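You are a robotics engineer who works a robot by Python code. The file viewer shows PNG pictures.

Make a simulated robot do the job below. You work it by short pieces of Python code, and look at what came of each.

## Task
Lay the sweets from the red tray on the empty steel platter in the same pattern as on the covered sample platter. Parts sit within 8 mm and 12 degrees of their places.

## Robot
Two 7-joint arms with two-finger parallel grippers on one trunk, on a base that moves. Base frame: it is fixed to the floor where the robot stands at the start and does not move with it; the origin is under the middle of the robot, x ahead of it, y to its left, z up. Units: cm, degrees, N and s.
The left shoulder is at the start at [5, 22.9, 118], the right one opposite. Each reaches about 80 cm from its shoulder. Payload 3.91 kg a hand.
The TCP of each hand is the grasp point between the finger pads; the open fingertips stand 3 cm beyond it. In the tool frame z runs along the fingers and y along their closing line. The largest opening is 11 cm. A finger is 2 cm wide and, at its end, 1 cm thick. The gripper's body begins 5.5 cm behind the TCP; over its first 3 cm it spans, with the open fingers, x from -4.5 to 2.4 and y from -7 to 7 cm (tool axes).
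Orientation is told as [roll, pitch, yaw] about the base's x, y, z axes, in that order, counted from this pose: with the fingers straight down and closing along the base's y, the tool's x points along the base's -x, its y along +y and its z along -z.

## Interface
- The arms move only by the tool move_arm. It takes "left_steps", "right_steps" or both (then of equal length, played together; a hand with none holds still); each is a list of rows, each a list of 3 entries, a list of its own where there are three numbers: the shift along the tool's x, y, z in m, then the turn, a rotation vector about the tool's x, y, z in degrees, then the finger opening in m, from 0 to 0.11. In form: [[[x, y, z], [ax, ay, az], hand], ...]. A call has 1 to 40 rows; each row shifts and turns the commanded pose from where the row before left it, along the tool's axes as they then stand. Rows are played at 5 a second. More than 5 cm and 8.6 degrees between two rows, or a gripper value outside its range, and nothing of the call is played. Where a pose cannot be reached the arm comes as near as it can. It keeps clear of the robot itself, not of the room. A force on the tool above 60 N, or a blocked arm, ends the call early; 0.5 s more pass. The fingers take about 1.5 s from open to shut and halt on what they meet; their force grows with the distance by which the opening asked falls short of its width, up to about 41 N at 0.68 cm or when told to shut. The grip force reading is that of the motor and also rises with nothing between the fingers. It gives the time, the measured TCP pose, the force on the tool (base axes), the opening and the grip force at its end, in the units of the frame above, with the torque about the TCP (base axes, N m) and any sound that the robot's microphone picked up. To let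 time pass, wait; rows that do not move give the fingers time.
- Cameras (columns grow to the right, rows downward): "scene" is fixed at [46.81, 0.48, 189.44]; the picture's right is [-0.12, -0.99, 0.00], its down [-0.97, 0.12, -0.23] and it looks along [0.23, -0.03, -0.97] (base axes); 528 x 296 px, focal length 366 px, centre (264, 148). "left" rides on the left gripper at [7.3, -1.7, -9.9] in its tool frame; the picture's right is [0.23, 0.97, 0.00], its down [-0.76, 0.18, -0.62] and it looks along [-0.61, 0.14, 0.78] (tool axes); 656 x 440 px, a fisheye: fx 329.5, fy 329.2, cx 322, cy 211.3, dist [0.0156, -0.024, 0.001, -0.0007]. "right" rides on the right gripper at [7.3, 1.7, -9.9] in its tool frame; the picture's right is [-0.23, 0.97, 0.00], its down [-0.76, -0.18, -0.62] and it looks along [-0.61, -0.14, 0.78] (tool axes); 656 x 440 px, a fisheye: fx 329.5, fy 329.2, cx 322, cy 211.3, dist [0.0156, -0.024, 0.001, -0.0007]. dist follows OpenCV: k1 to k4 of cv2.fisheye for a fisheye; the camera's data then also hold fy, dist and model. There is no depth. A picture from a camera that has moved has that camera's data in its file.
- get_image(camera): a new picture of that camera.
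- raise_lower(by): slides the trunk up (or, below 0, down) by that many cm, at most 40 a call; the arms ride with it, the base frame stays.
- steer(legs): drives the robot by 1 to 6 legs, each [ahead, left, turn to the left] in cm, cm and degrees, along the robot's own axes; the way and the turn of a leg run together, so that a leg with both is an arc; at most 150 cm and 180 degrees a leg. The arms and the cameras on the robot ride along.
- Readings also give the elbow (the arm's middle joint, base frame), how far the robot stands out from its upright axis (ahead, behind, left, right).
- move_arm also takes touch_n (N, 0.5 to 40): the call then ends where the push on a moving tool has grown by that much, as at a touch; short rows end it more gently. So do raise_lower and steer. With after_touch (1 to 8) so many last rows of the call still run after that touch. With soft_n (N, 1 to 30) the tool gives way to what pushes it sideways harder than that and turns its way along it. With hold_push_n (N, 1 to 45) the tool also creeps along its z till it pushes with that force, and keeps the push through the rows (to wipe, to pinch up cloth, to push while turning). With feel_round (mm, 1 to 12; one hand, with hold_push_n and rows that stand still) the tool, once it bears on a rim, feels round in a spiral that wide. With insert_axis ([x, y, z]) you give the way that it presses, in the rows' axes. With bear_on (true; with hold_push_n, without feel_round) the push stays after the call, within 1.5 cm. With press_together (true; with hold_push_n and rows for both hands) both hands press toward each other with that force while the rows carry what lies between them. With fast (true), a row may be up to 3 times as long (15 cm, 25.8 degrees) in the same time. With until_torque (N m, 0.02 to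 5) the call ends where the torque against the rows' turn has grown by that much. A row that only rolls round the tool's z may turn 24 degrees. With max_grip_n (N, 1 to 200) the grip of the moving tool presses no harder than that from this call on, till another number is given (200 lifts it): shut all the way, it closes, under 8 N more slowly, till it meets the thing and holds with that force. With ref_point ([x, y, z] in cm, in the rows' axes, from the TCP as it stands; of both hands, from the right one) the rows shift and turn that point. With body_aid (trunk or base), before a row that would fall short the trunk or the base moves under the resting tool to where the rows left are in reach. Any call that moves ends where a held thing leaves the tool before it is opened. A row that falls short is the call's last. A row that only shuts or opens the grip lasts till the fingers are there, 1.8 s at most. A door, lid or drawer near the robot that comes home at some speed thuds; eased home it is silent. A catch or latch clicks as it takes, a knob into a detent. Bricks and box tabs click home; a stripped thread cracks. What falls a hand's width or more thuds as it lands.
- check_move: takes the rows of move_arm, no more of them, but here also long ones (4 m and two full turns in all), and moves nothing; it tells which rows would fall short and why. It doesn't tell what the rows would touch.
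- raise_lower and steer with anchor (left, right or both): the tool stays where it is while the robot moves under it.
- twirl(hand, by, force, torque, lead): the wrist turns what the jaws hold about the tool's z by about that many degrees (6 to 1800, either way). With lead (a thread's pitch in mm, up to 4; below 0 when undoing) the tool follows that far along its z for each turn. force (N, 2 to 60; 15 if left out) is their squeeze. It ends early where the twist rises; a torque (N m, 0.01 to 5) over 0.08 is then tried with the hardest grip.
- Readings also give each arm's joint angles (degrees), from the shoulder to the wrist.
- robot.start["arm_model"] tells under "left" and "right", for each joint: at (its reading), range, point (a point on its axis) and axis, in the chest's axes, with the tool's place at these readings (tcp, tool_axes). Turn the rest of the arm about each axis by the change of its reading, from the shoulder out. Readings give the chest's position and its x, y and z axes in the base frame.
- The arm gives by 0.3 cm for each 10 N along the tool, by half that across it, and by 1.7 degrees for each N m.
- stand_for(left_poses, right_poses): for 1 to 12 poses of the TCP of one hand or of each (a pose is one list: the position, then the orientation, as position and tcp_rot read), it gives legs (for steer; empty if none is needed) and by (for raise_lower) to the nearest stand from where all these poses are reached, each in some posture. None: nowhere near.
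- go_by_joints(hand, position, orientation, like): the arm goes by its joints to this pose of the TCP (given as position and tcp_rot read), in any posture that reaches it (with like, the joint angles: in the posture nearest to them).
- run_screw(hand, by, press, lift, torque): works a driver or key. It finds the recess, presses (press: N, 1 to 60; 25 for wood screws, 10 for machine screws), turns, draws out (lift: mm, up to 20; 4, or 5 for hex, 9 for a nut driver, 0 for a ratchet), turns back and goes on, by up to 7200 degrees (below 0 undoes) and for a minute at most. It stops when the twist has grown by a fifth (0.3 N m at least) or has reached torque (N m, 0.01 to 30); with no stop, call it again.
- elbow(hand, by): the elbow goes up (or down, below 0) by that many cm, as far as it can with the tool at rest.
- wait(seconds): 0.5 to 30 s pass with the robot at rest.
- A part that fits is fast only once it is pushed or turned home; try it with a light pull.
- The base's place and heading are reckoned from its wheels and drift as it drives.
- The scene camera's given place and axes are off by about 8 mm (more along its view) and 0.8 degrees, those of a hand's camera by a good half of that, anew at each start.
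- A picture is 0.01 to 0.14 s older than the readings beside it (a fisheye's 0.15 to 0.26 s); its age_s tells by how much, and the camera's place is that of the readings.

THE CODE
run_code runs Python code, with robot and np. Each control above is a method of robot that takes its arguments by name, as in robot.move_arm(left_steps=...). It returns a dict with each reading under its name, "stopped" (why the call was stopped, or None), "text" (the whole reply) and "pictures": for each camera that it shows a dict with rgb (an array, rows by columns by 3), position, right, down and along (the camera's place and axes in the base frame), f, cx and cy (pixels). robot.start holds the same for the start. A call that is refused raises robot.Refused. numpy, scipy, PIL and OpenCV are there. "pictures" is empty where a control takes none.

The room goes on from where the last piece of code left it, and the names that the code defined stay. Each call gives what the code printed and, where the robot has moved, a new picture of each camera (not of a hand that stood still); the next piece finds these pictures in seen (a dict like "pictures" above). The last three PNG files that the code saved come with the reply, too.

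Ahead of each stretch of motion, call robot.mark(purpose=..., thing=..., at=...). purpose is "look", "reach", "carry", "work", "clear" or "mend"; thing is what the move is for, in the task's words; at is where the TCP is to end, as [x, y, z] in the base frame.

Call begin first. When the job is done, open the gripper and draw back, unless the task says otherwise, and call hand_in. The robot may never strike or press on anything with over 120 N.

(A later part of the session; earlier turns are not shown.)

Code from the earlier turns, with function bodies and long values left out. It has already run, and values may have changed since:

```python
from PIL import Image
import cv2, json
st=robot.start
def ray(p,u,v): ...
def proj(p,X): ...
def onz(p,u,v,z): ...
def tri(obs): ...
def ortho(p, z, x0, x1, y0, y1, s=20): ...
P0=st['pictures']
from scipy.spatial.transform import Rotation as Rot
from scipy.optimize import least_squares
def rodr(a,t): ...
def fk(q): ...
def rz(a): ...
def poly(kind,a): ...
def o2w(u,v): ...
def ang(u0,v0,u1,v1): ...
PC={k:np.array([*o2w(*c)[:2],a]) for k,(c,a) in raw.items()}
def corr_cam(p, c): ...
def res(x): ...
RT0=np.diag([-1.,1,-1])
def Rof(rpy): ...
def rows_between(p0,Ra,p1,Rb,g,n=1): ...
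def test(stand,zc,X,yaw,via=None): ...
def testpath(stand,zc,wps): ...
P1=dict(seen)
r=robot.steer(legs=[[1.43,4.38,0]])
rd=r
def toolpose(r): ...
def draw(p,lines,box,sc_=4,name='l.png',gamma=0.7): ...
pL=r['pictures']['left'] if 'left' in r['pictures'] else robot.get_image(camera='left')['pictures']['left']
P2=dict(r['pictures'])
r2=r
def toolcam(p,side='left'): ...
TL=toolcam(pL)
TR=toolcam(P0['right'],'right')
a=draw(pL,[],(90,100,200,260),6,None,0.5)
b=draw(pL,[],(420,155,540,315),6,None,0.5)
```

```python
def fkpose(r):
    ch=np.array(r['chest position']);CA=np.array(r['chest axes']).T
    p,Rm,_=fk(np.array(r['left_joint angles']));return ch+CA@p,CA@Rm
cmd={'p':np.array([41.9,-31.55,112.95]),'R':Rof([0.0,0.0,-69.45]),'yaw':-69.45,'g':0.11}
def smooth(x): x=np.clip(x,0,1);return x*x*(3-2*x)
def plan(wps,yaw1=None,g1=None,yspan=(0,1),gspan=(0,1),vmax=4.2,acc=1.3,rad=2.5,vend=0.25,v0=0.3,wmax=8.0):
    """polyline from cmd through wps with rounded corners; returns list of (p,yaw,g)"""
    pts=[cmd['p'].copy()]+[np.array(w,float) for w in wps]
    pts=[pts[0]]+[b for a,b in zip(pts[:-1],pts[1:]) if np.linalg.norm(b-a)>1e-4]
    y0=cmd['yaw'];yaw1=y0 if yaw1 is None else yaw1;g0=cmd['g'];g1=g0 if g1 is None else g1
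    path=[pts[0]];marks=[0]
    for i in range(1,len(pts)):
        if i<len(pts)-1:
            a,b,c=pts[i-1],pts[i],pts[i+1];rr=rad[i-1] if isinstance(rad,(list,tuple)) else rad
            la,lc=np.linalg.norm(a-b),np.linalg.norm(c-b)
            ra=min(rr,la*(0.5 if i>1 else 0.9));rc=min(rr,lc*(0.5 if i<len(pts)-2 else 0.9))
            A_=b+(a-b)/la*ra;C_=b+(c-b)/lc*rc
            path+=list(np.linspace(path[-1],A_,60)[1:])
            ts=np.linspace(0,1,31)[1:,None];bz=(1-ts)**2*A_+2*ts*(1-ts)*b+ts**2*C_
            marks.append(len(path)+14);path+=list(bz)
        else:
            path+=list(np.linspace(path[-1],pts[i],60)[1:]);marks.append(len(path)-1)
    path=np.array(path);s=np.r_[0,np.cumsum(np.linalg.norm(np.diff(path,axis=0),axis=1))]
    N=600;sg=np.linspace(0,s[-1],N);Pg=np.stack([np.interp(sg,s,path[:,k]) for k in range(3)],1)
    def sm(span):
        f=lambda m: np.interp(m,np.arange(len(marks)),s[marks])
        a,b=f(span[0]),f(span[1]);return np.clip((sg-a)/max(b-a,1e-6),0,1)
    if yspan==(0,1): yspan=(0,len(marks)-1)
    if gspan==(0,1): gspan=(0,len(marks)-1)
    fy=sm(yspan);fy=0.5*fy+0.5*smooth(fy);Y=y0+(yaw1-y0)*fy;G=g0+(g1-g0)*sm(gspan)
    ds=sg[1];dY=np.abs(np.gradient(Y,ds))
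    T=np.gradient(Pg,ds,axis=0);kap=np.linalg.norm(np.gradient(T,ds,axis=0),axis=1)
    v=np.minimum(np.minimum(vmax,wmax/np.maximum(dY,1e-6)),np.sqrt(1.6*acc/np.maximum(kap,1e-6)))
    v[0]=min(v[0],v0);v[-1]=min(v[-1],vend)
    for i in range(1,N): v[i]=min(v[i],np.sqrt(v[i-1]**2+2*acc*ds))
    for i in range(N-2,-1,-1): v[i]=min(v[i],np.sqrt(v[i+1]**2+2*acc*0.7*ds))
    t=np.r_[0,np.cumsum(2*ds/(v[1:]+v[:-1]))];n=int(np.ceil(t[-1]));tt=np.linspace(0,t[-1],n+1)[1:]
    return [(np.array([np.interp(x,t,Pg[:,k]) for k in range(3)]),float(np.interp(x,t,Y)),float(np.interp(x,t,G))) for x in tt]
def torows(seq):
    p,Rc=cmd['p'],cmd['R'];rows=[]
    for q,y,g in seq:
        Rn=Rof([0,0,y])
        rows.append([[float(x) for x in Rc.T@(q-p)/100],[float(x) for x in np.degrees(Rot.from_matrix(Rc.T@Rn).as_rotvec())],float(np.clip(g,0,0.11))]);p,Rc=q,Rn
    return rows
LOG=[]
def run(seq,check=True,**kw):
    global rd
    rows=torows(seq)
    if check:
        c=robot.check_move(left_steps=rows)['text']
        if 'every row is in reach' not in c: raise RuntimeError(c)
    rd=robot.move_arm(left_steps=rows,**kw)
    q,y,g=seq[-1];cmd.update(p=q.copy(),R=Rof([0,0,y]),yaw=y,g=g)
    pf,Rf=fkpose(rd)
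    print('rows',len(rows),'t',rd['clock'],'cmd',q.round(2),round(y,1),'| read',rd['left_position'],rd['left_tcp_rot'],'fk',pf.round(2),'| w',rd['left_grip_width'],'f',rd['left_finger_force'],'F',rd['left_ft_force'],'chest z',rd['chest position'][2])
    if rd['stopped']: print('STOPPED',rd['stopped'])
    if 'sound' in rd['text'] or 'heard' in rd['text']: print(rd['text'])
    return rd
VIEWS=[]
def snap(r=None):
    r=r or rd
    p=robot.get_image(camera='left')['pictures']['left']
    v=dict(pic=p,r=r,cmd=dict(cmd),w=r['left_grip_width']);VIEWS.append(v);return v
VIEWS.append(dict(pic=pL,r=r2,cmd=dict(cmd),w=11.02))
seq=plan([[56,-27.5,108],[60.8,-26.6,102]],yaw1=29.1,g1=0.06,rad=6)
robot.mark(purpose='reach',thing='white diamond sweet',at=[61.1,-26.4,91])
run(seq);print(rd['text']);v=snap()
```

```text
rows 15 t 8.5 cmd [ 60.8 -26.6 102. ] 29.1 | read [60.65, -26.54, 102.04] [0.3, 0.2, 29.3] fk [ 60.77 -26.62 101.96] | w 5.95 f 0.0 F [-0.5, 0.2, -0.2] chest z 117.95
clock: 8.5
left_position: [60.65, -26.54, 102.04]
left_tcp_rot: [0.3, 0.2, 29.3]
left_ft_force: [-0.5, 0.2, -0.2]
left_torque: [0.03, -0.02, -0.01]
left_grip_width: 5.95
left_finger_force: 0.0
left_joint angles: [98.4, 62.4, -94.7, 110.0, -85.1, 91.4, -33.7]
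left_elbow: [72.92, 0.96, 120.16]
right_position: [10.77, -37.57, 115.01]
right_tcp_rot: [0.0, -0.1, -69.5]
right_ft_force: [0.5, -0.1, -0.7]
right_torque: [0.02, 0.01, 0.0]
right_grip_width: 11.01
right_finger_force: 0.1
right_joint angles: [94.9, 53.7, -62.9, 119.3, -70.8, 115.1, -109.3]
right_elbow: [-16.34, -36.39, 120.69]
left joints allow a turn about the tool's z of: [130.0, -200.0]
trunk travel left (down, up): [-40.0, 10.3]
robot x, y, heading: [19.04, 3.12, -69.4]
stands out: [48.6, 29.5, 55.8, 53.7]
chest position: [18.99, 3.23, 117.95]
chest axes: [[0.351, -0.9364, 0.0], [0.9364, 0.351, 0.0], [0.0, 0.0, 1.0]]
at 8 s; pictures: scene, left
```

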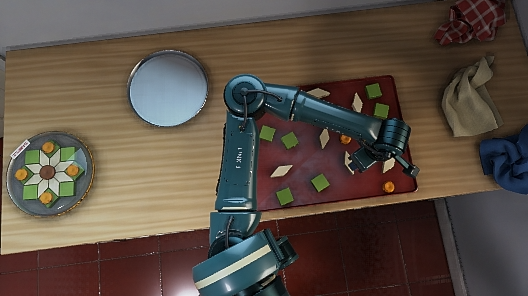

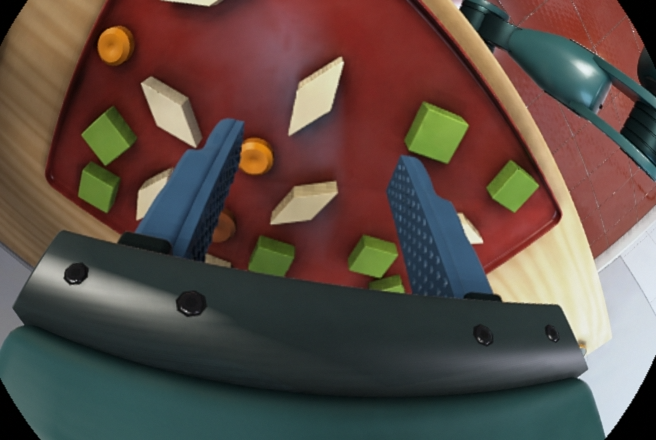

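```python
OFF=0.5
A0=np.stack([TL['right'],TL['down'],TL['along']],1);U_,_,V_=np.linalg.svd(A0);A0=U_@V_
G={'cam':np.array([0,0,1.0,0,0,0.]),'fs':np.array([0.]),'aS':np.array([3.85]),'aD':np.array([3.85]),'h':np.array([2.0]),'zt':np.array([87.1]),'zp':np.array([87.1]),
   'dO':np.array([3.1]),'hO':np.array([1.2]),'dB':np.array([3.8]),'hB':np.array([1.5]),'fw':np.array([0.,0.,1.0])}
PRI={'cam':(np.zeros(6),np.array([.5,.5,1,.6,.6,.6])),'fs':(0,0.005),'aS':(3.85,.3),'aD':(3.85,.3),'h':(2,.4),'zt':(87.1,1),'zp':(87.1,1),'dO':(3.1,.4),'hO':(1.2,.5),'dB':(3.8,.4),'hB':(1.5,.5),'fw':(np.array([0,0,1.]),np.array([.05,.05,.05]))}
OBJ={}   # key -> dict(kind, base) ; pose in G[key]
for k,v_ in PC.items():
    G[k]=v_.copy();OBJ[k]=dict(kind=k[0],base='tray')
WORLD=set(PC)   # objects lying in the world now
def vpose(v):
    r=v['r'];pf,Rf=fkpose(r)
    p=(np.array(r['left_position'])+pf)/2
    Rm=Rot.from_matrix([Rof(r['left_tcp_rot']),Rf,Rf]).mean().as_matrix()
    return p,Rm
def prep(v,i,held=None):
    v['id']='v%d'%i;v['p'],v['R']=vpose(v);v['objs']=set(WORLD);v['held']=held;G[v['id']]=np.zeros(6);PRI[v['id']]=(np.zeros(6),np.array([.04,.04,.04,.07,.07,.07]))
    v['img']=cv2.GaussianBlur(v['pic']['rgb'].astype(np.float32),(0,0),0.6)
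def tpose(v,g):
    d=g[v['id']];return v['p']+d[:3],Rot.from_rotvec(np.radians(d[3:])).as_matrix()@v['R']
def vcam(v,g):
    p,Rm=tpose(v,g);c=g['cam']
    pos=np.array([7.3,-1.7,-9.9])+A0@c[:3];B=Rm@A0@Rot.from_rotvec(np.radians(c[3:])).as_matrix()
    q=dict(v['pic']);q.update(position=p+Rm@pos,right=B[:,0],down=B[:,1],along=B[:,2],f=329.5*(1+g['fs'][0]),fy=329.2*(1+g['fs'][0]));return q
def verts(k,g,v=None):
    """top ring and bottom ring in the world"""
    if k in('F+','F-'):
        p,Rm=tpose(v,g);s=1 if k=='F+' else -1;y=s*(v['w']/2+g['fw'][0]);z=3+g['fw'][1];hw=g['fw'][2]
        return p+np.array([[hw,y,-3.],[hw,y,z],[-hw,y,z],[-hw,y,-3.]])@Rm.T
    o=OBJ[k];kind=o['kind'];x=g[k]
    a={'S':g['aS'],'D':g['aD'],'O':g['dO'],'B':g['dB']}[kind][0];h={'S':g['h'],'D':g['h'],'O':g['hO'],'B':g['hB']}[kind][0]
    P=poly(kind,a)@rz(x[2] if kind in 'SD' else 0)[:2,:2].T+x[:2];n=len(P)
    if o['base']=='hand':   # frame: x,y like the base's at yaw 0, z up from the fingertips; x[3]=top above tips; x[4:6] tilts
        p,Rm=tpose(v,g);W=np.vstack([np.c_[P,np.zeros(n)],np.c_[P,np.full(n,-h)]])
        W=W@Rot.from_rotvec(np.radians([x[4],x[5],0])).as_matrix().T+[0,0,x[3]-3]
        return p+W@(Rm@RT0).T
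    zb={'tray':g['zt'][0],'plat':g['zp'][0],'top':g['zp'][0]+g['h'][0]}[o['base']]
    return np.vstack([np.c_[P,np.full(n,zb+h)],np.c_[P,np.full(n,zb)]])
BODY=np.array([[0,440],[0,300],[12,305],[30,245],[58,226],[110,228],[170,236],[175,250],[330,277],[470,290],[555,296],[575,330],[656,330],[656,440]],np.int32)
def hullmask(c,W,m):
    W=np.asarray(W);n=len(W)
    mid=np.array([(W[i]+W[j])/2 for i in range(n) for j in range(i)]) if n<=8 else W
    uv=proj(c,np.vstack([W,mid]))
    if np.abs(uv).max()>3000: return
    cv2.fillConvexPoly(m,cv2.convexHull(np.round(uv).astype(np.int32)),1)
def gripmask(v,c):
    m=np.zeros((440,656),np.uint8);cv2.fillPoly(m,[BODY],1);p,Rm=tpose(v,G);w=v['w']/2
    for s in(1,-1):
        for (z0,z1,t0,t1) in [(3,0.3,1.0,1.1),(0.6,-3,1.7,1.9),(-3,-6,1.9,2.3)]:
            W=[[x,s*(w+t),z] for x in(1.02,-1.02) for z,tt in((z0,t0),(z1,t1)) for t in(0,tt)]
            hullmask(c,p+np.array(W)@Rm.T,m)
    return cv2.dilate(m,np.ones((5,5),np.uint8))
def occluded(X,cpos,W):
    n=len(W)//2;cen=W.mean(0);top=W[:n];nz=np.cross(top[1]-top[0],top[2]-top[1]);nz/=np.linalg.norm(nz)
    if nz@(top[0]-cen)<0: nz=-nz
    E=np.roll(top,-1,0)-top;Nn=np.cross(E,nz);Nn/=np.linalg.norm(Nn,axis=1)[:,None];Nn*=np.sign(((top-cen)*Nn).sum(1))[:,None]
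    Ns=np.vstack([Nn,nz,-nz]);ds=np.r_[(Nn*top).sum(1),nz@top[0],-nz@W[n]]+0.05
    D=cpos-X;a=X@Ns.T-ds;b=D@Ns.T
    t=-a/np.where(np.abs(b)<1e-9,1e-9,b)
    lo=np.where(b<0,t,0).max(1).clip(0);hi=np.where(b>0,t,1).min(1)
    return lo<hi
def measure(v,rng=4,keys=None,fingers=True,maxd=45):
    c=vcam(v,G);gm=gripmask(v,c);img=v['img'];obs={}
    objs=list(v['objs'])+([v['held']] if v['held'] else [])
    Ws={k:verts(k,G,v) for k in objs}
    for k in (keys or objs)+(['F+','F-'] if fingers else []):
        if k[0]=='F':
            W=verts(k,G,v);ed=[(1,2,1.),(2,3,1.)]
        else:
            W=Ws[k];n=len(W)//2;cen=W.mean(0)
            if np.linalg.norm(cen-c['position'])>maxd or (cen-c['position'])@c['along']<3: continue
            fac=[]
            for i in range(n):
                j=(i+1)%n;nn=np.cross(W[j]-W[i],W[i]-W[i+n]);nn/=np.linalg.norm(nn);nn*=np.sign(nn@(W[i]-cen));dd=c['position']-W[i];fac.append(nn@dd/np.linalg.norm(dd))
            ed=[];rnd=OBJ[k]['kind'] in 'OB'
            for i in range(n):
                j=(i+1)%n
                wpx=np.linalg.norm(proj(c,(W[i]+W[j])/2)-proj(c,(W[i+n]+W[j+n])/2))*max(fac[i],0)/max(np.sqrt(1-((c['position']-W[i])[2]/np.linalg.norm(c['position']-W[i]))**2),1e-3)
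                if fac[i]<=0: ed.append((i,j,1.))
                else:
                    ed.append((i+n,j+n,1.))
                    if wpx>5 and not rnd: ed.append((i,j,0.6))
                if not rnd and (fac[i]>0)!=(fac[i-1]>0): ed.append((i,i+n,1.))
        out=[]
        for i,j,wt in ed:
            uv=proj(c,W[[i,j]]);ln=np.linalg.norm(uv[1]-uv[0])
            if ln>400 or ln<2: continue
            m=int(np.clip(ln/4,1,10));mg=min(0.45,3.0/ln+0.05);ts=np.linspace(mg,1-mg,m) if m>1 else np.array([.5])
            X=W[i]+ts[:,None]*(W[j]-W[i]);u=proj(c,X);tg=proj(c,X+0.01*(W[j]-W[i]))-u;tg/=np.linalg.norm(tg,axis=1)[:,None];nr=np.c_[-tg[:,1],tg[:,0]]
            ok=(u[:,0]>8)&(u[:,0]<647)&(u[:,1]>4)&(u[:,1]<435)&(np.hypot(u[:,0]-322,u[:,1]-211)<345)
            if not ok.any(): continue
            ui=np.round(u).astype(int);ui[:,0]=ui[:,0].clip(0,655);ui[:,1]=ui[:,1].clip(0,439)
            if k[0]!='F':
                ok&=gm[ui[:,1],ui[:,0]]==0
                for k2,W2 in Ws.items():
                    if k2!=k and ok.any() and np.linalg.norm(W2.mean(0)-cen)<16: ok&=~occluded(X,c['position'],W2)
            else:
                ok&=u[:,1]<250
                if v['held']: ok&=~occluded(X,c['position'],Ws[v['held']])
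            if not ok.any(): continue
            ss=np.arange(-rng-1,rng+1.01,0.25)
            pts=u[:,None,None,:]+ss[None,:,None,None]*nr[:,None,None,:]+np.array([-1.2,0,1.2])[None,None,:,None]*tg[:,None,None,:]
            prof=cv2.remap(img,pts[...,0].reshape(m,-1).astype(np.float32),pts[...,1].reshape(m,-1).astype(np.float32),cv2.INTER_CUBIC).reshape(m,len(ss),3,3).mean(2)
            gr=np.linalg.norm(prof[:,4:]-prof[:,:-4],axis=2);s2=ss[2:-2]
            for a in range(m):
                if not ok[a]: continue
                g_=gr[a];pk=np.where((g_[1:-1]>=g_[:-2])&(g_[1:-1]>g_[2:]))[0]+1
                if not len(pk): continue
                b=pk[np.argmax(np.sqrt(g_[pk])*np.exp(-s2[pk]**2/(2*(rng*0.8)**2)))]
                if g_[b]<5: continue
                den=g_[b-1]-2*g_[b]+g_[b+1];so=s2[b]+0.25*0.5*(g_[b-1]-g_[b+1])/den
                out.append([i,j,ts[a],*(u[a]+so*nr[a]),*nr[a],wt*min(1,g_[b]/14)*(0.5 if (k[0] in 'OB') else 1)])
        if out: obs[k]=np.array(out)
    v['obs']=obs
def vres(v,g,only=None,c=None):
    c=c or vcam(v,g);out={}
    for k,o in v['obs'].items():
        if only is not None and k!=only: continue
        W=verts(k,g,v);i=o[:,0].astype(int);j=o[:,1].astype(int);X=W[i]+o[:,2:3]*(W[j]-W[i])
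        out[k]=((proj(c,X)-o[:,3:5])*o[:,5:7]).sum(1)*o[:,7]/0.6
    return out
def solve(views,free,iters=4):
    free=list(free);idx={};n=0
    for k in free: idx[k]=slice(n,n+len(G[k]));n+=len(G[k])
    for it in range(iters):
        H=np.zeros((n,n));b=np.zeros(n);allr=[]
        for v in views:
            if not v['obs']: continue
            c=vcam(v,G);r0=vres(v,G,c=c);ks=list(r0);r=np.concatenate([r0[k] for k in ks]);of=dict(zip(ks,np.cumsum([0]+[len(r0[k]) for k in ks])))
            J=np.zeros((len(r),n))
            for k in free:
                if k in OBJ and k not in r0: continue
                if k[0]=='v' and k!=v['id']: continue
                for a in range(len(G[k])):
                    g=dict(G);g[k]=G[k].copy();g[k][a]+=1e-3
                    if k in OBJ: J[of[k]:of[k]+len(r0[k]),idx[k].start+a]=(vres(v,g,k,c)[k]-r0[k])/1e-3
                    else:
                        r1=vres(v,g);J[:,idx[k].start+a]=(np.concatenate([r1[q] for q in ks])-r)/1e-3
            w=1/(1+(r/1.0)**2)*0.3;H+=J.T@(J*w[:,None]);b+=J.T@(w*r);allr.append(r)
        for k in free:
            if k in PRI: m,s=PRI[k]
            else: m,s=G[k],np.array([.5,.5,5.])
            s=np.ones(len(G[k]))*s;H[idx[k],idx[k]]+=np.diag(1/s**2);b[idx[k]]+=(G[k]-m)/s**2
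        d=-np.linalg.solve(H,b)
        for k in free: G[k]=G[k]+d[idx[k]]
    C=np.sqrt(np.diag(np.linalg.inv(H)));global SD
    SD={k:C[idx[k]] for k in free}
    return np.median(np.abs(np.concatenate(allr)))*0.6
def show(v,box=(0,0,656,320),sc_=2,name='l.png',gamma=0.8):
    c=vcam(v,G);ls=[]
    for k in list(v['objs'])+([v['held']] if v['held'] else []):
        W=verts(k,G,v);n=len(W)//2
        if (W.mean(0)-c['position'])@c['along']<3: continue
        ls.append(np.vstack([W[:n],W[:1]]))
    ls+=[verts('F+',G,v),verts('F-',G,v)]
    im=draw(c,ls,box,sc_,None,gamma)
    for k,o in v.get('obs',{}).items():
        for q in o: cv2.circle(im,tuple(np.round((q[3:5]-box[:2]+.5)*sc_-.5).astype(int).tolist()),1,(0,255,255),-1)
    if name: Image.fromarray(im).save(name)
    return im
for i,v in enumerate(VIEWS): prep(v,i)
# start from hand-picked fingertip corners
tips=[(11.02,[(190.5,113.5),(189.5,152),(447.5,167.5),(430,200)]),(5.95,[(243.5,121),(238,161),(401,156),(387,191)])]
def rs(x):
    g=dict(G);g['cam']=x;out=[]
    for v,(w,pp) in zip(VIEWS,tips):
        W=np.vstack([verts('F-',g,v)[1:3],verts('F+',g,v)[1:3]]);out.append((proj(vcam(v,g),W)-pp).ravel())
    return np.r_[np.concatenate(out),x/PRI['cam'][1]]
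s=least_squares(rs,G['cam']);G['cam']=s.x;print(s.x.round(2),s.fun.round(1))
a=show(VIEWS[0],name=None);b=show(VIEWS[1],name=None);Image.fromarray(np.vstack([a,b])).save('l.png')
```

```text
[ 0.26 -0.2   1.6  -0.81 -0.59 -0.44] [-3.1 -2.8 -2.8  1.7  2.9 -0.8  1.9  2.5  5.7 -0.1  5.9  3.  -4.4 -3.5
 -6.4  0.3  0.5 -0.4  1.6 -1.4 -1.  -0.7]
at 8 s; pictures: l.png
```

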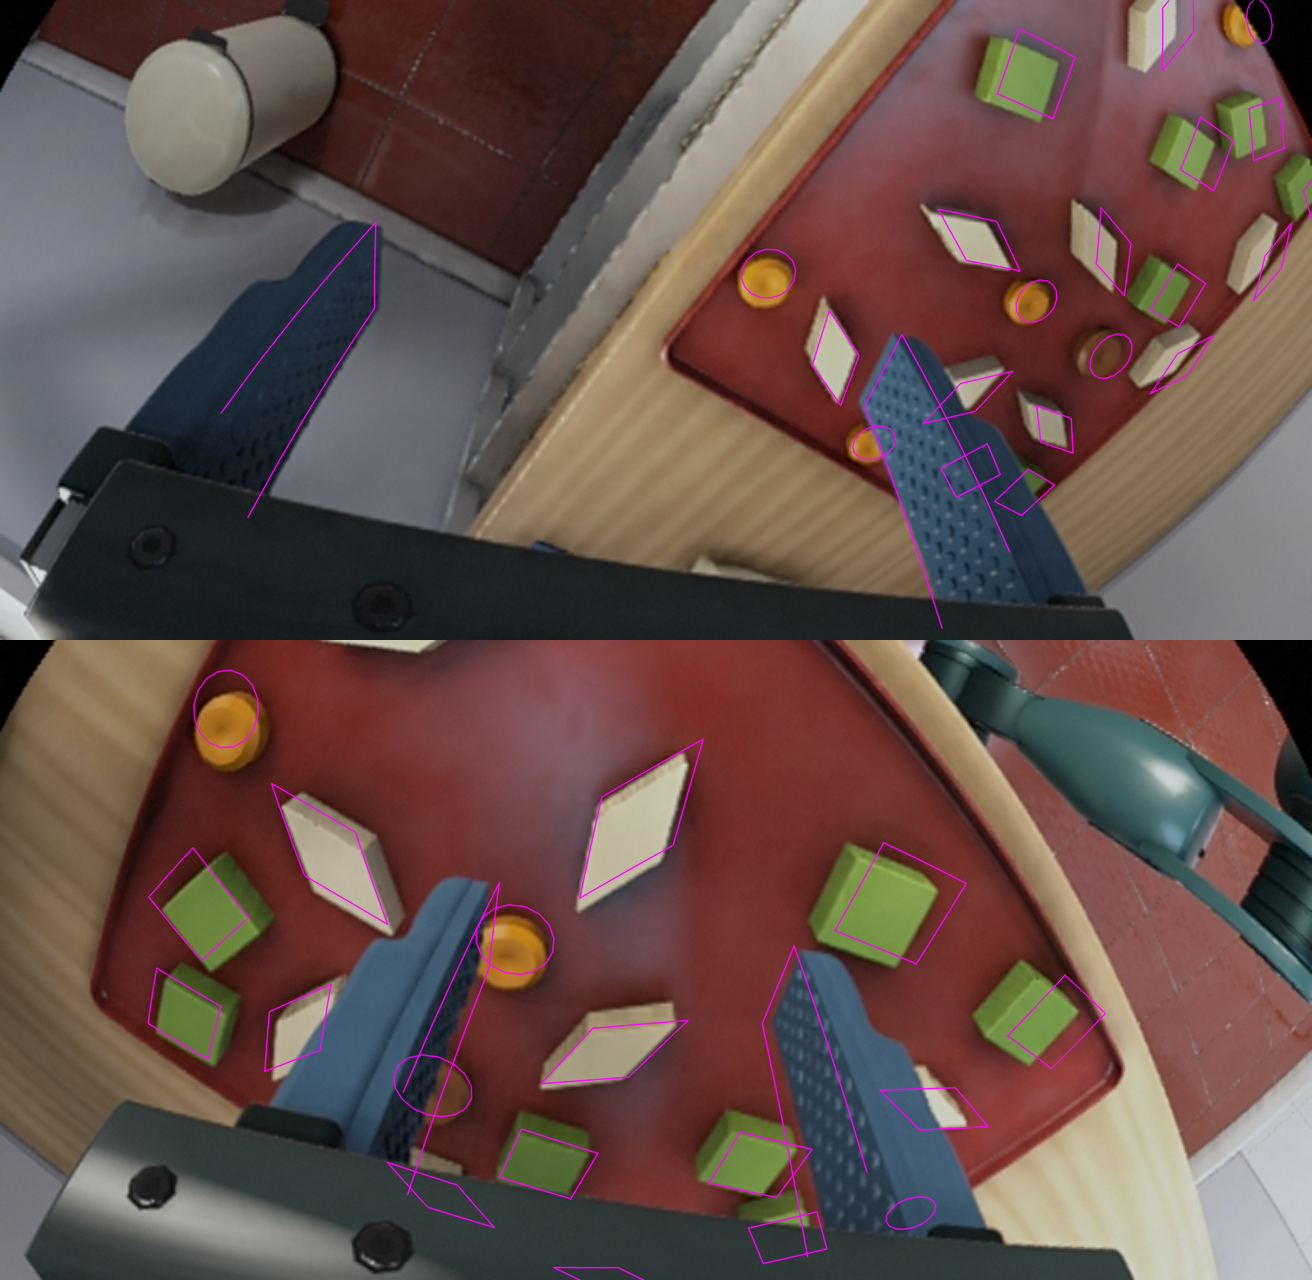

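```python
G['cam']=np.zeros(6)
# rough centres of top faces, picked in the two views (2x pictures)
c0={'S6':(1024,82),'D5':(972,242),'O3':(765,285),'D6':(831,357),'O1':(1031,304),'S5':(1187,156),'S2':(1166,294),'D2':(1051,428),'B0':(1107,356),'D3':(1103,254)}
c1={'S6':(880,913-640),'D5':(633,838-640),'O2':(224,733-640),'O1':(513,957-640),'D4':(332,868-640),'S3':(207,916-640),'S1':(190,1019-640),'D3':(610,1055-640),'S2':(541,1165-640),'S5':(752,1167-640),'S7':(1034,1022-640)}
ks=sorted(set(c0)|set(c1))
def rs(x):
    g=dict(G);g['cam']=x[:6];out=[]
    dx=x[6:9];z=x[9]
    for v,cc in zip(VIEWS,(c0,c1)):
        c=vcam(v,g)
        for k,uv in cc.items():
            X=rz(dx[2])@(np.r_[PC[k][:2],0]-[70,-20,0])+[70+dx[0],-20+dx[1],z-(0.7 if k[0] in 'OB' else 0)]
            out.append((proj(c,X)-(np.array(uv)/2-.25))/1.5)
    return np.r_[np.concatenate(out),x[:6]/PRI['cam'][1],x[6:9]/1]
s=least_squares(rs,np.r_[np.zeros(9),89]);print(s.x.round(2),np.abs(s.fun).mean());G['cam']=s.x[:6];dx=s.x[6:9];G['zt']=np.array([s.x[9]-2])
for k in PC: G[k]=np.r_[(rz(dx[2])@(np.r_[PC[k][:2],0]-[70,-20,0]))[:2]+[70+dx[0],-20+dx[1]],PC[k][2]+dx[2]]
GLOB=['cam','aS','aD','h','zt','dO','hO','dB','hB']
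for rng in (5,4,3,2.5):
    for v in VIEWS: measure(v,rng,fingers=False,maxd=60)
    print(solve(VIEWS,GLOB+sorted(WORLD)+[v['id'] for v in VIEWS],3))
for k in GLOB: print(k,G[k].round(2),SD[k].round(2))
for v,(w,pp) in zip(VIEWS,tips):
    c=vcam(v,G);p,Rm=tpose(v,G)
    for (u,vv),xx in zip(pp,(1,-1,1,-1)):
        d=Rm.T@ray(c,u,vv);o=Rm.T@(c['position']-p);print(w,(o+d*(xx-o[0])/d[0]).round(2),(o+d*(3-o[2])/d[2]).round(2))
a=show(VIEWS[0],name=None);b=show(VIEWS[1],name=None);Image.fromarray(np.vstack([a,b])).save('l.png')
```

```text
[ 1.600e-01  2.000e-01  6.400e-01 -2.200e-01 -1.400e-01  7.000e-02
  3.900e-01  1.200e-01  1.800e-01  8.908e+01] 0.7287653829620818
0.18181887892956367
0.15249913721440125
0.15055104609690909
0.14620656210158026
cam [0.06 0.29 0.78 0.13 0.12 0.24] [0.09 0.35 0.45 0.13 0.18 0.2 ]
aS [3.82] [0.02]
aD [3.85] [0.03]
h [1.67] [0.03]
zt [87.] [0.57]
dO [2.84] [0.14]
hO [1.18] [0.24]
dB [3.71] [0.3]
hB [1.41] [0.36]
11.02 [ 1.   -5.62  2.68] [ 0.85 -5.73  3.  ]
11.02 [-1.   -5.71  2.95] [-1.03 -5.73  3.  ]
11.02 [1.   5.58 2.56] [0.79 5.84 3.  ]
11.02 [-1.    5.65  2.78] [-1.14  5.78  3.  ]
5.95 [ 1.   -3.37  2.76] [ 0.89 -3.41  3.  ]
5.95 [-1.   -3.43  2.89] [-1.07 -3.45  3.  ]
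5.95 [1.   3.28 2.53] [0.78 3.47 3.  ]
5.95 [-1.    3.4   2.77] [-1.14  3.49  3.  ]
at 8 s; pictures: l.png
```

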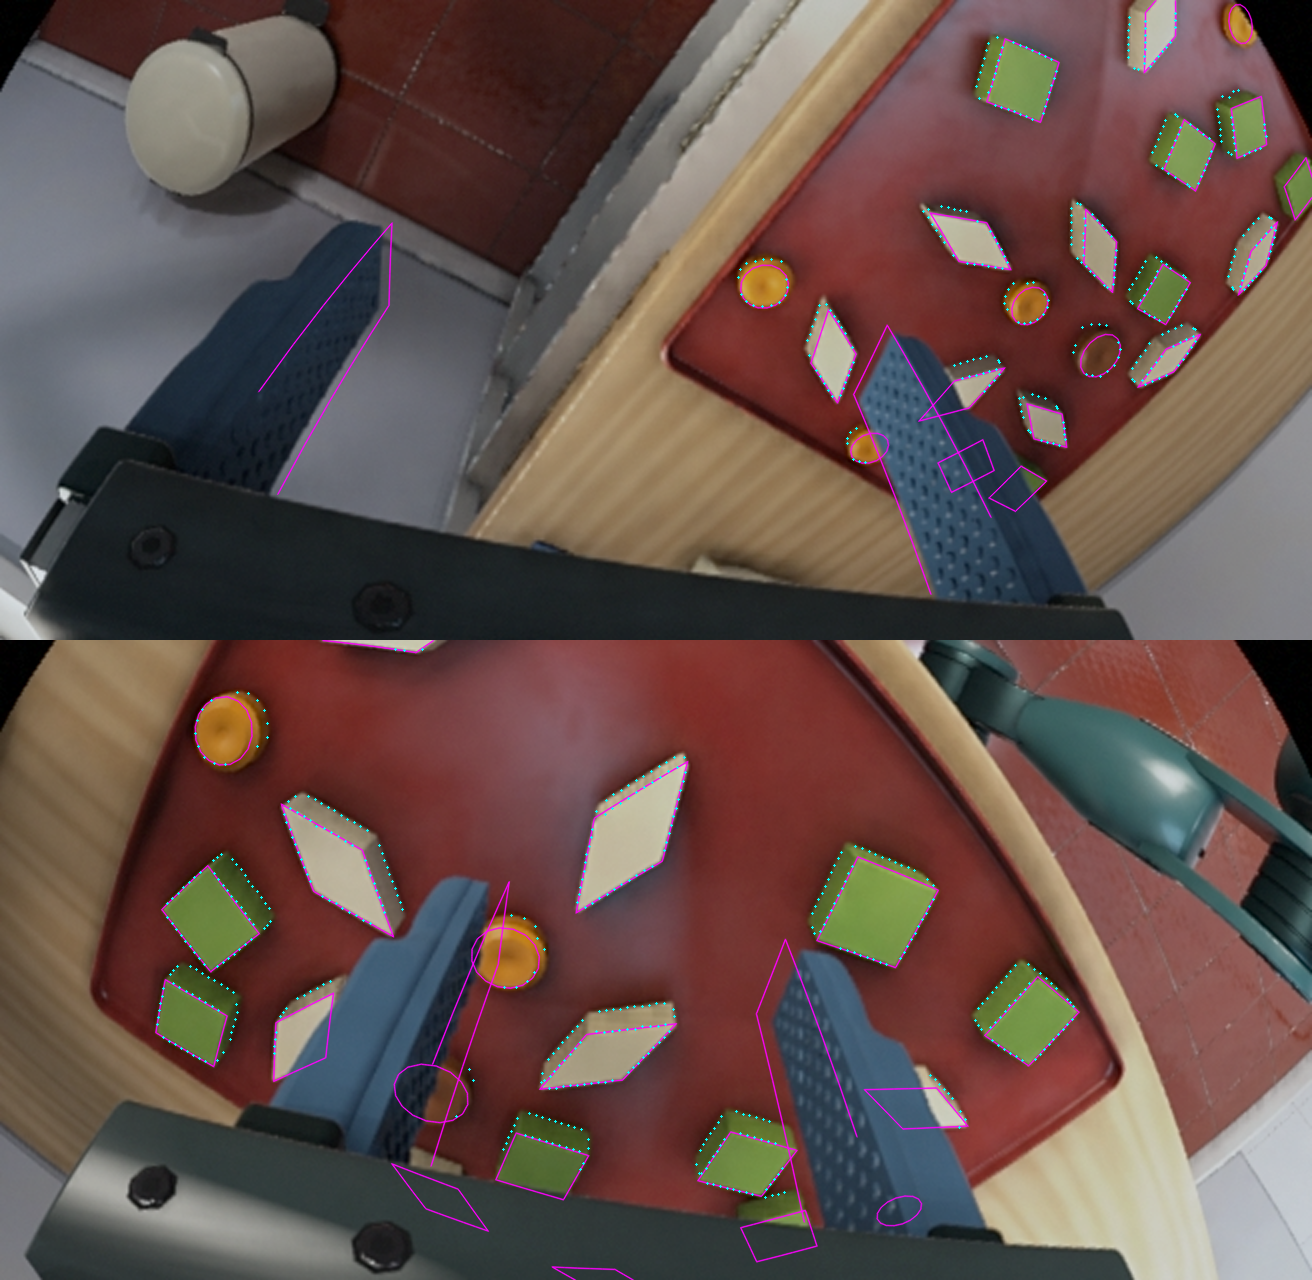

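```python
p=robot.get_image(camera='left')['pictures']['left'];v=VIEWS[1]
print(p['age_s'],p['position'],v['pic']['position'],np.abs(p['rgb'].astype(float)-v['pic']['rgb']).mean())
a=draw(p,[],(130,105,480,300),4,None,0.8);b=draw(v['pic'],[],(130,105,480,300),4,None,0.8)
Image.fromarray(np.vstack([a,b])).save('l.png')
```

```text
0.203 [ 55.36 -31.61 112.  ] [ 55.36 -31.61 112.  ] 6.614038248337029
at 8 s; pictures: l.png
```

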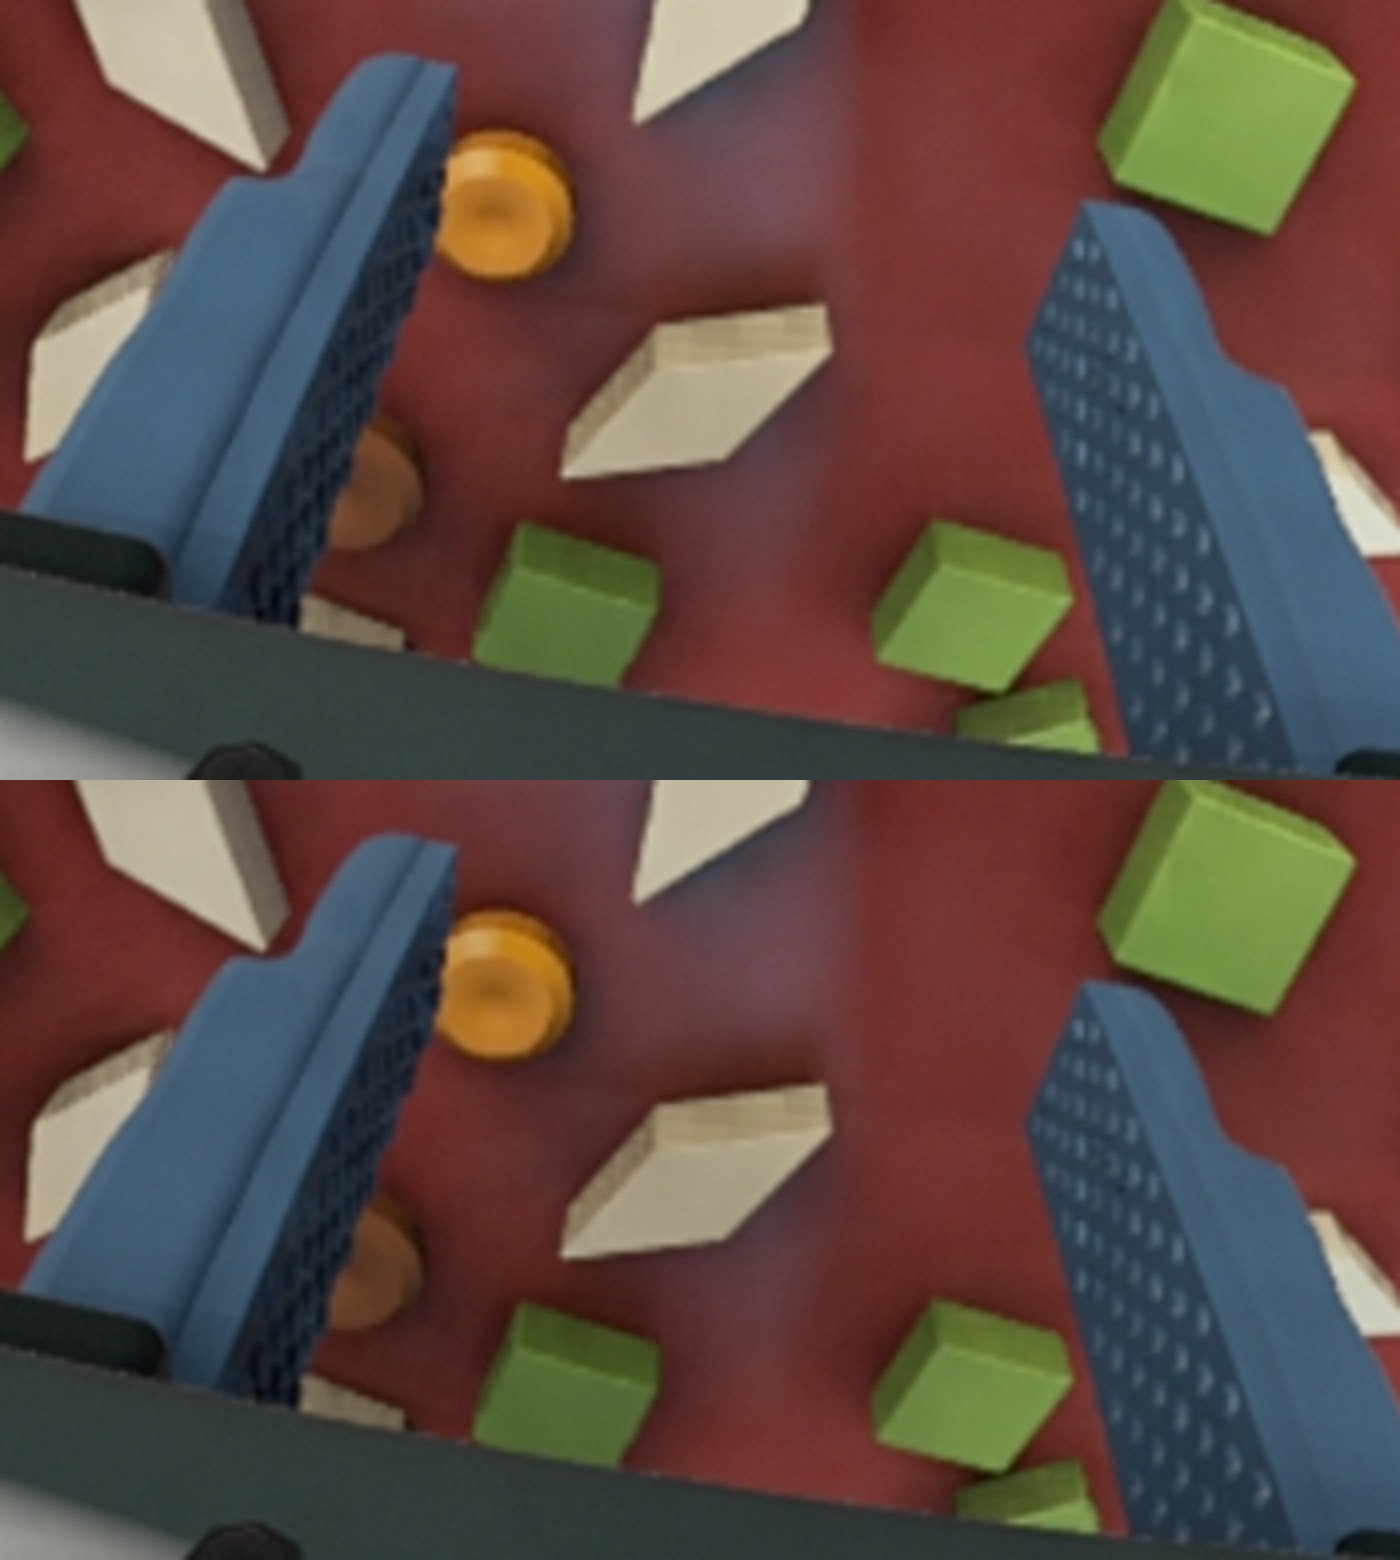

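```python
print(G['D5'],SD['D5'])
x=G['D5'];psi=x[2]+22.5
seq=plan([[x[0],x[1],96],[x[0],x[1],93.3]],yaw1=psi,g1=0.042,yspan=(0,1.0001),gspan=(0,1.0001))
robot.mark(purpose='reach',thing='white diamond sweet',at=[x[0],x[1],90.8])
run(seq);v=snap();prep(v,2)
for rng in (5,3,2.5):
    measure(v,rng,fingers=False);print(solve(VIEWS,GLOB+sorted(WORLD)+[u['id'] for u in VIEWS],2))
for k in GLOB+['D5','v0','v1','v2']: print(k,G[k].round(2),SD[k].round(2))
show(v,(130,0,530,300),3)
```

```text
[ 61.72038855 -26.13044165   7.5318966 ] [0.07120616 0.06621086 0.49427356]
rows 6 t 10.0 cmd [ 61.72 -26.13  93.3 ] 30.0 | read [61.68, -26.19, 93.34] [-0.3, 0.0, 29.9] fk [ 61.65 -26.18  93.21] | w 4.25 f 0.1 F [0.4, -0.2, -0.3] chest z 117.95
0.1830462641257181
0.16378985385484557
0.1625199161304869
cam [-0.06  0.35  0.6   0.04  0.15  0.38] [0.07 0.35 0.45 0.11 0.17 0.2 ]
aS [3.84] [0.02]
aD [3.88] [0.02]
h [1.69] [0.02]
zt [86.94] [0.56]
dO [2.86] [0.11]
hO [1.21] [0.15]
dB [3.73] [0.3]
hB [1.44] [0.36]
D5 [ 61.88 -26.19   7.49] [0.06 0.06 0.49]
v0 [-0.   -0.    0.    0.01 -0.   -0.03] [0.04 0.04 0.04 0.07 0.06 0.06]
v1 [ 0.05 -0.01 -0.01 -0.05 -0.05  0.07] [0.03 0.03 0.03 0.06 0.06 0.05]
v2 [-0.05  0.02  0.    0.05  0.04 -0.04] [0.03 0.03 0.03 0.06 0.06 0.05]
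at 10 s; pictures: scene, left, l.png
```

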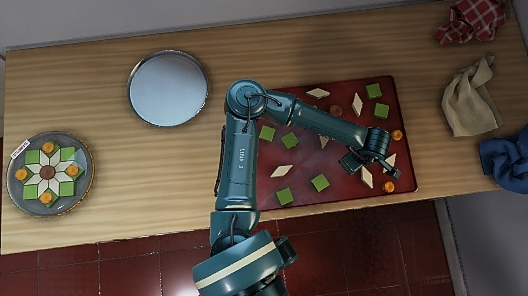

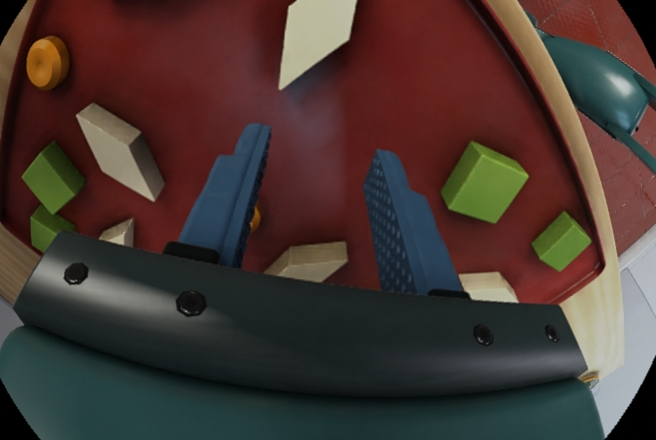

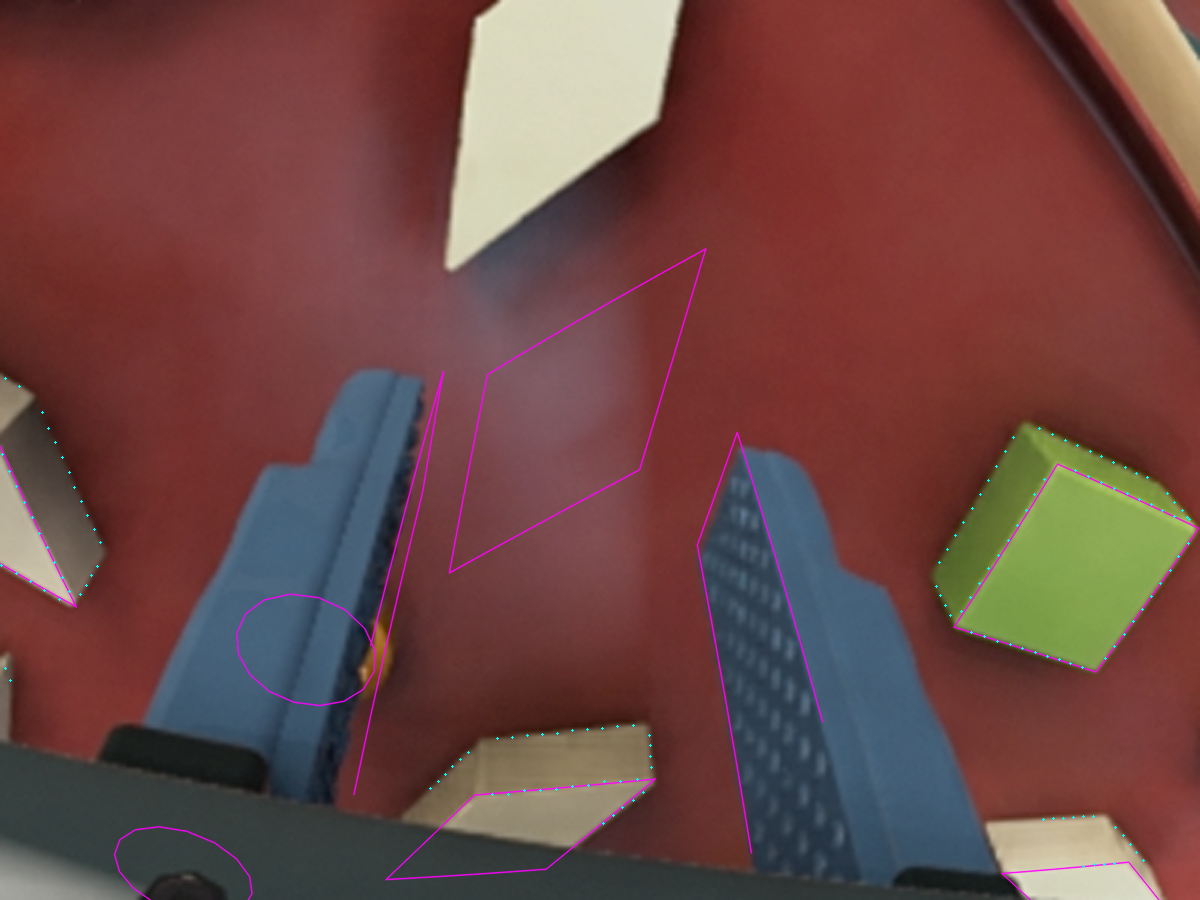

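```python
s_=robot.get_image(camera='scene')['pictures']['scene']
Image.fromarray(s_['rgb'][65:220,225:425]).resize((1200,930),Image.BICUBIC).save('tray.png')
v=VIEWS[2];c=vcam(v,G);ztop=G['zt'][0]+G['h'][0]
pts=onz(c,np.array([130+448/3,130+660/3,130+477/3])-.3,np.array([272/3,120/3,15/3])-.3,ztop);print(pts.round(2))
cen=(pts[1]+pts[2])/2;d=pts[0]-cen;al=np.degrees(np.arctan2(d[1],d[0]));print(cen,al,np.linalg.norm(d),np.linalg.norm(pts[1]-pts[2]))
def newobj(k,kind,base,x,prior=None):
    G[k]=np.array(x,float);OBJ[k]=dict(kind=kind,base=base)
    if prior is not None: PRI[k]=(np.array(x,float),np.array(prior,float))
newobj('D5b','D','tray',[cen[0],cen[1],al]);WORLD.discard('D5');WORLD.add('D5b');v['objs']=set(WORLD)
G['fw']=np.array([0.2,0,1.]);
for rng in (5,3):
    measure(v,rng,fingers=False);print(solve(VIEWS,GLOB+sorted(WORLD)+['D5']+[u['id'] for u in VIEWS],2))
for k in GLOB+['D5b']: print(k,G[k].round(2),SD[k].round(2))
show(v,(0,0,656,320),2)
c=vcam(v,G);p,Rm=tpose(v,G)
for (u,vv),xx in zip([(130+422/3,378/3),(130+745/3,448/3),(130+703/3,555/3)],(1,1,-1)):
    d=Rm.T@ray(c,u-.33,vv-.33);o=Rm.T@(c['position']-p);print((o+d*(xx-o[0])/d[0]).round(2),(o+d*(3-o[2])/d[2]).round(2))
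print(o)
```

```text
[[ 61.18 -29.19  88.63]
 [ 57.4  -28.5   88.63]
 [ 57.98 -31.4   88.63]]
[ 57.68923262 -29.94827016  88.63217343] 12.22187165592714 3.569718966326331 2.9518255057220135
0.1650525735949078
0.16301620661787522
cam [-0.07  0.35  0.6   0.05  0.14  0.39] [0.07 0.35 0.45 0.11 0.17 0.2 ]
aS [3.85] [0.02]
aD [3.88] [0.02]
h [1.69] [0.02]
zt [86.93] [0.56]
dO [2.86] [0.11]
hO [1.22] [0.15]
dB [3.74] [0.3]
hB [1.43] [0.36]
D5b [ 57.72 -29.98  12.62] [0.07 0.06 0.65]
[ 1.   -2.38  2.64] [ 0.83 -2.4   3.  ]
[1.   2.17 2.52] [0.78 2.32 3.  ]
[-1.    2.19  2.73] [-1.16  2.27  3.  ]
[ 6.65804603 -1.61753204 -9.65159139]
at 10 s; pictures: tray.png, l.png
```

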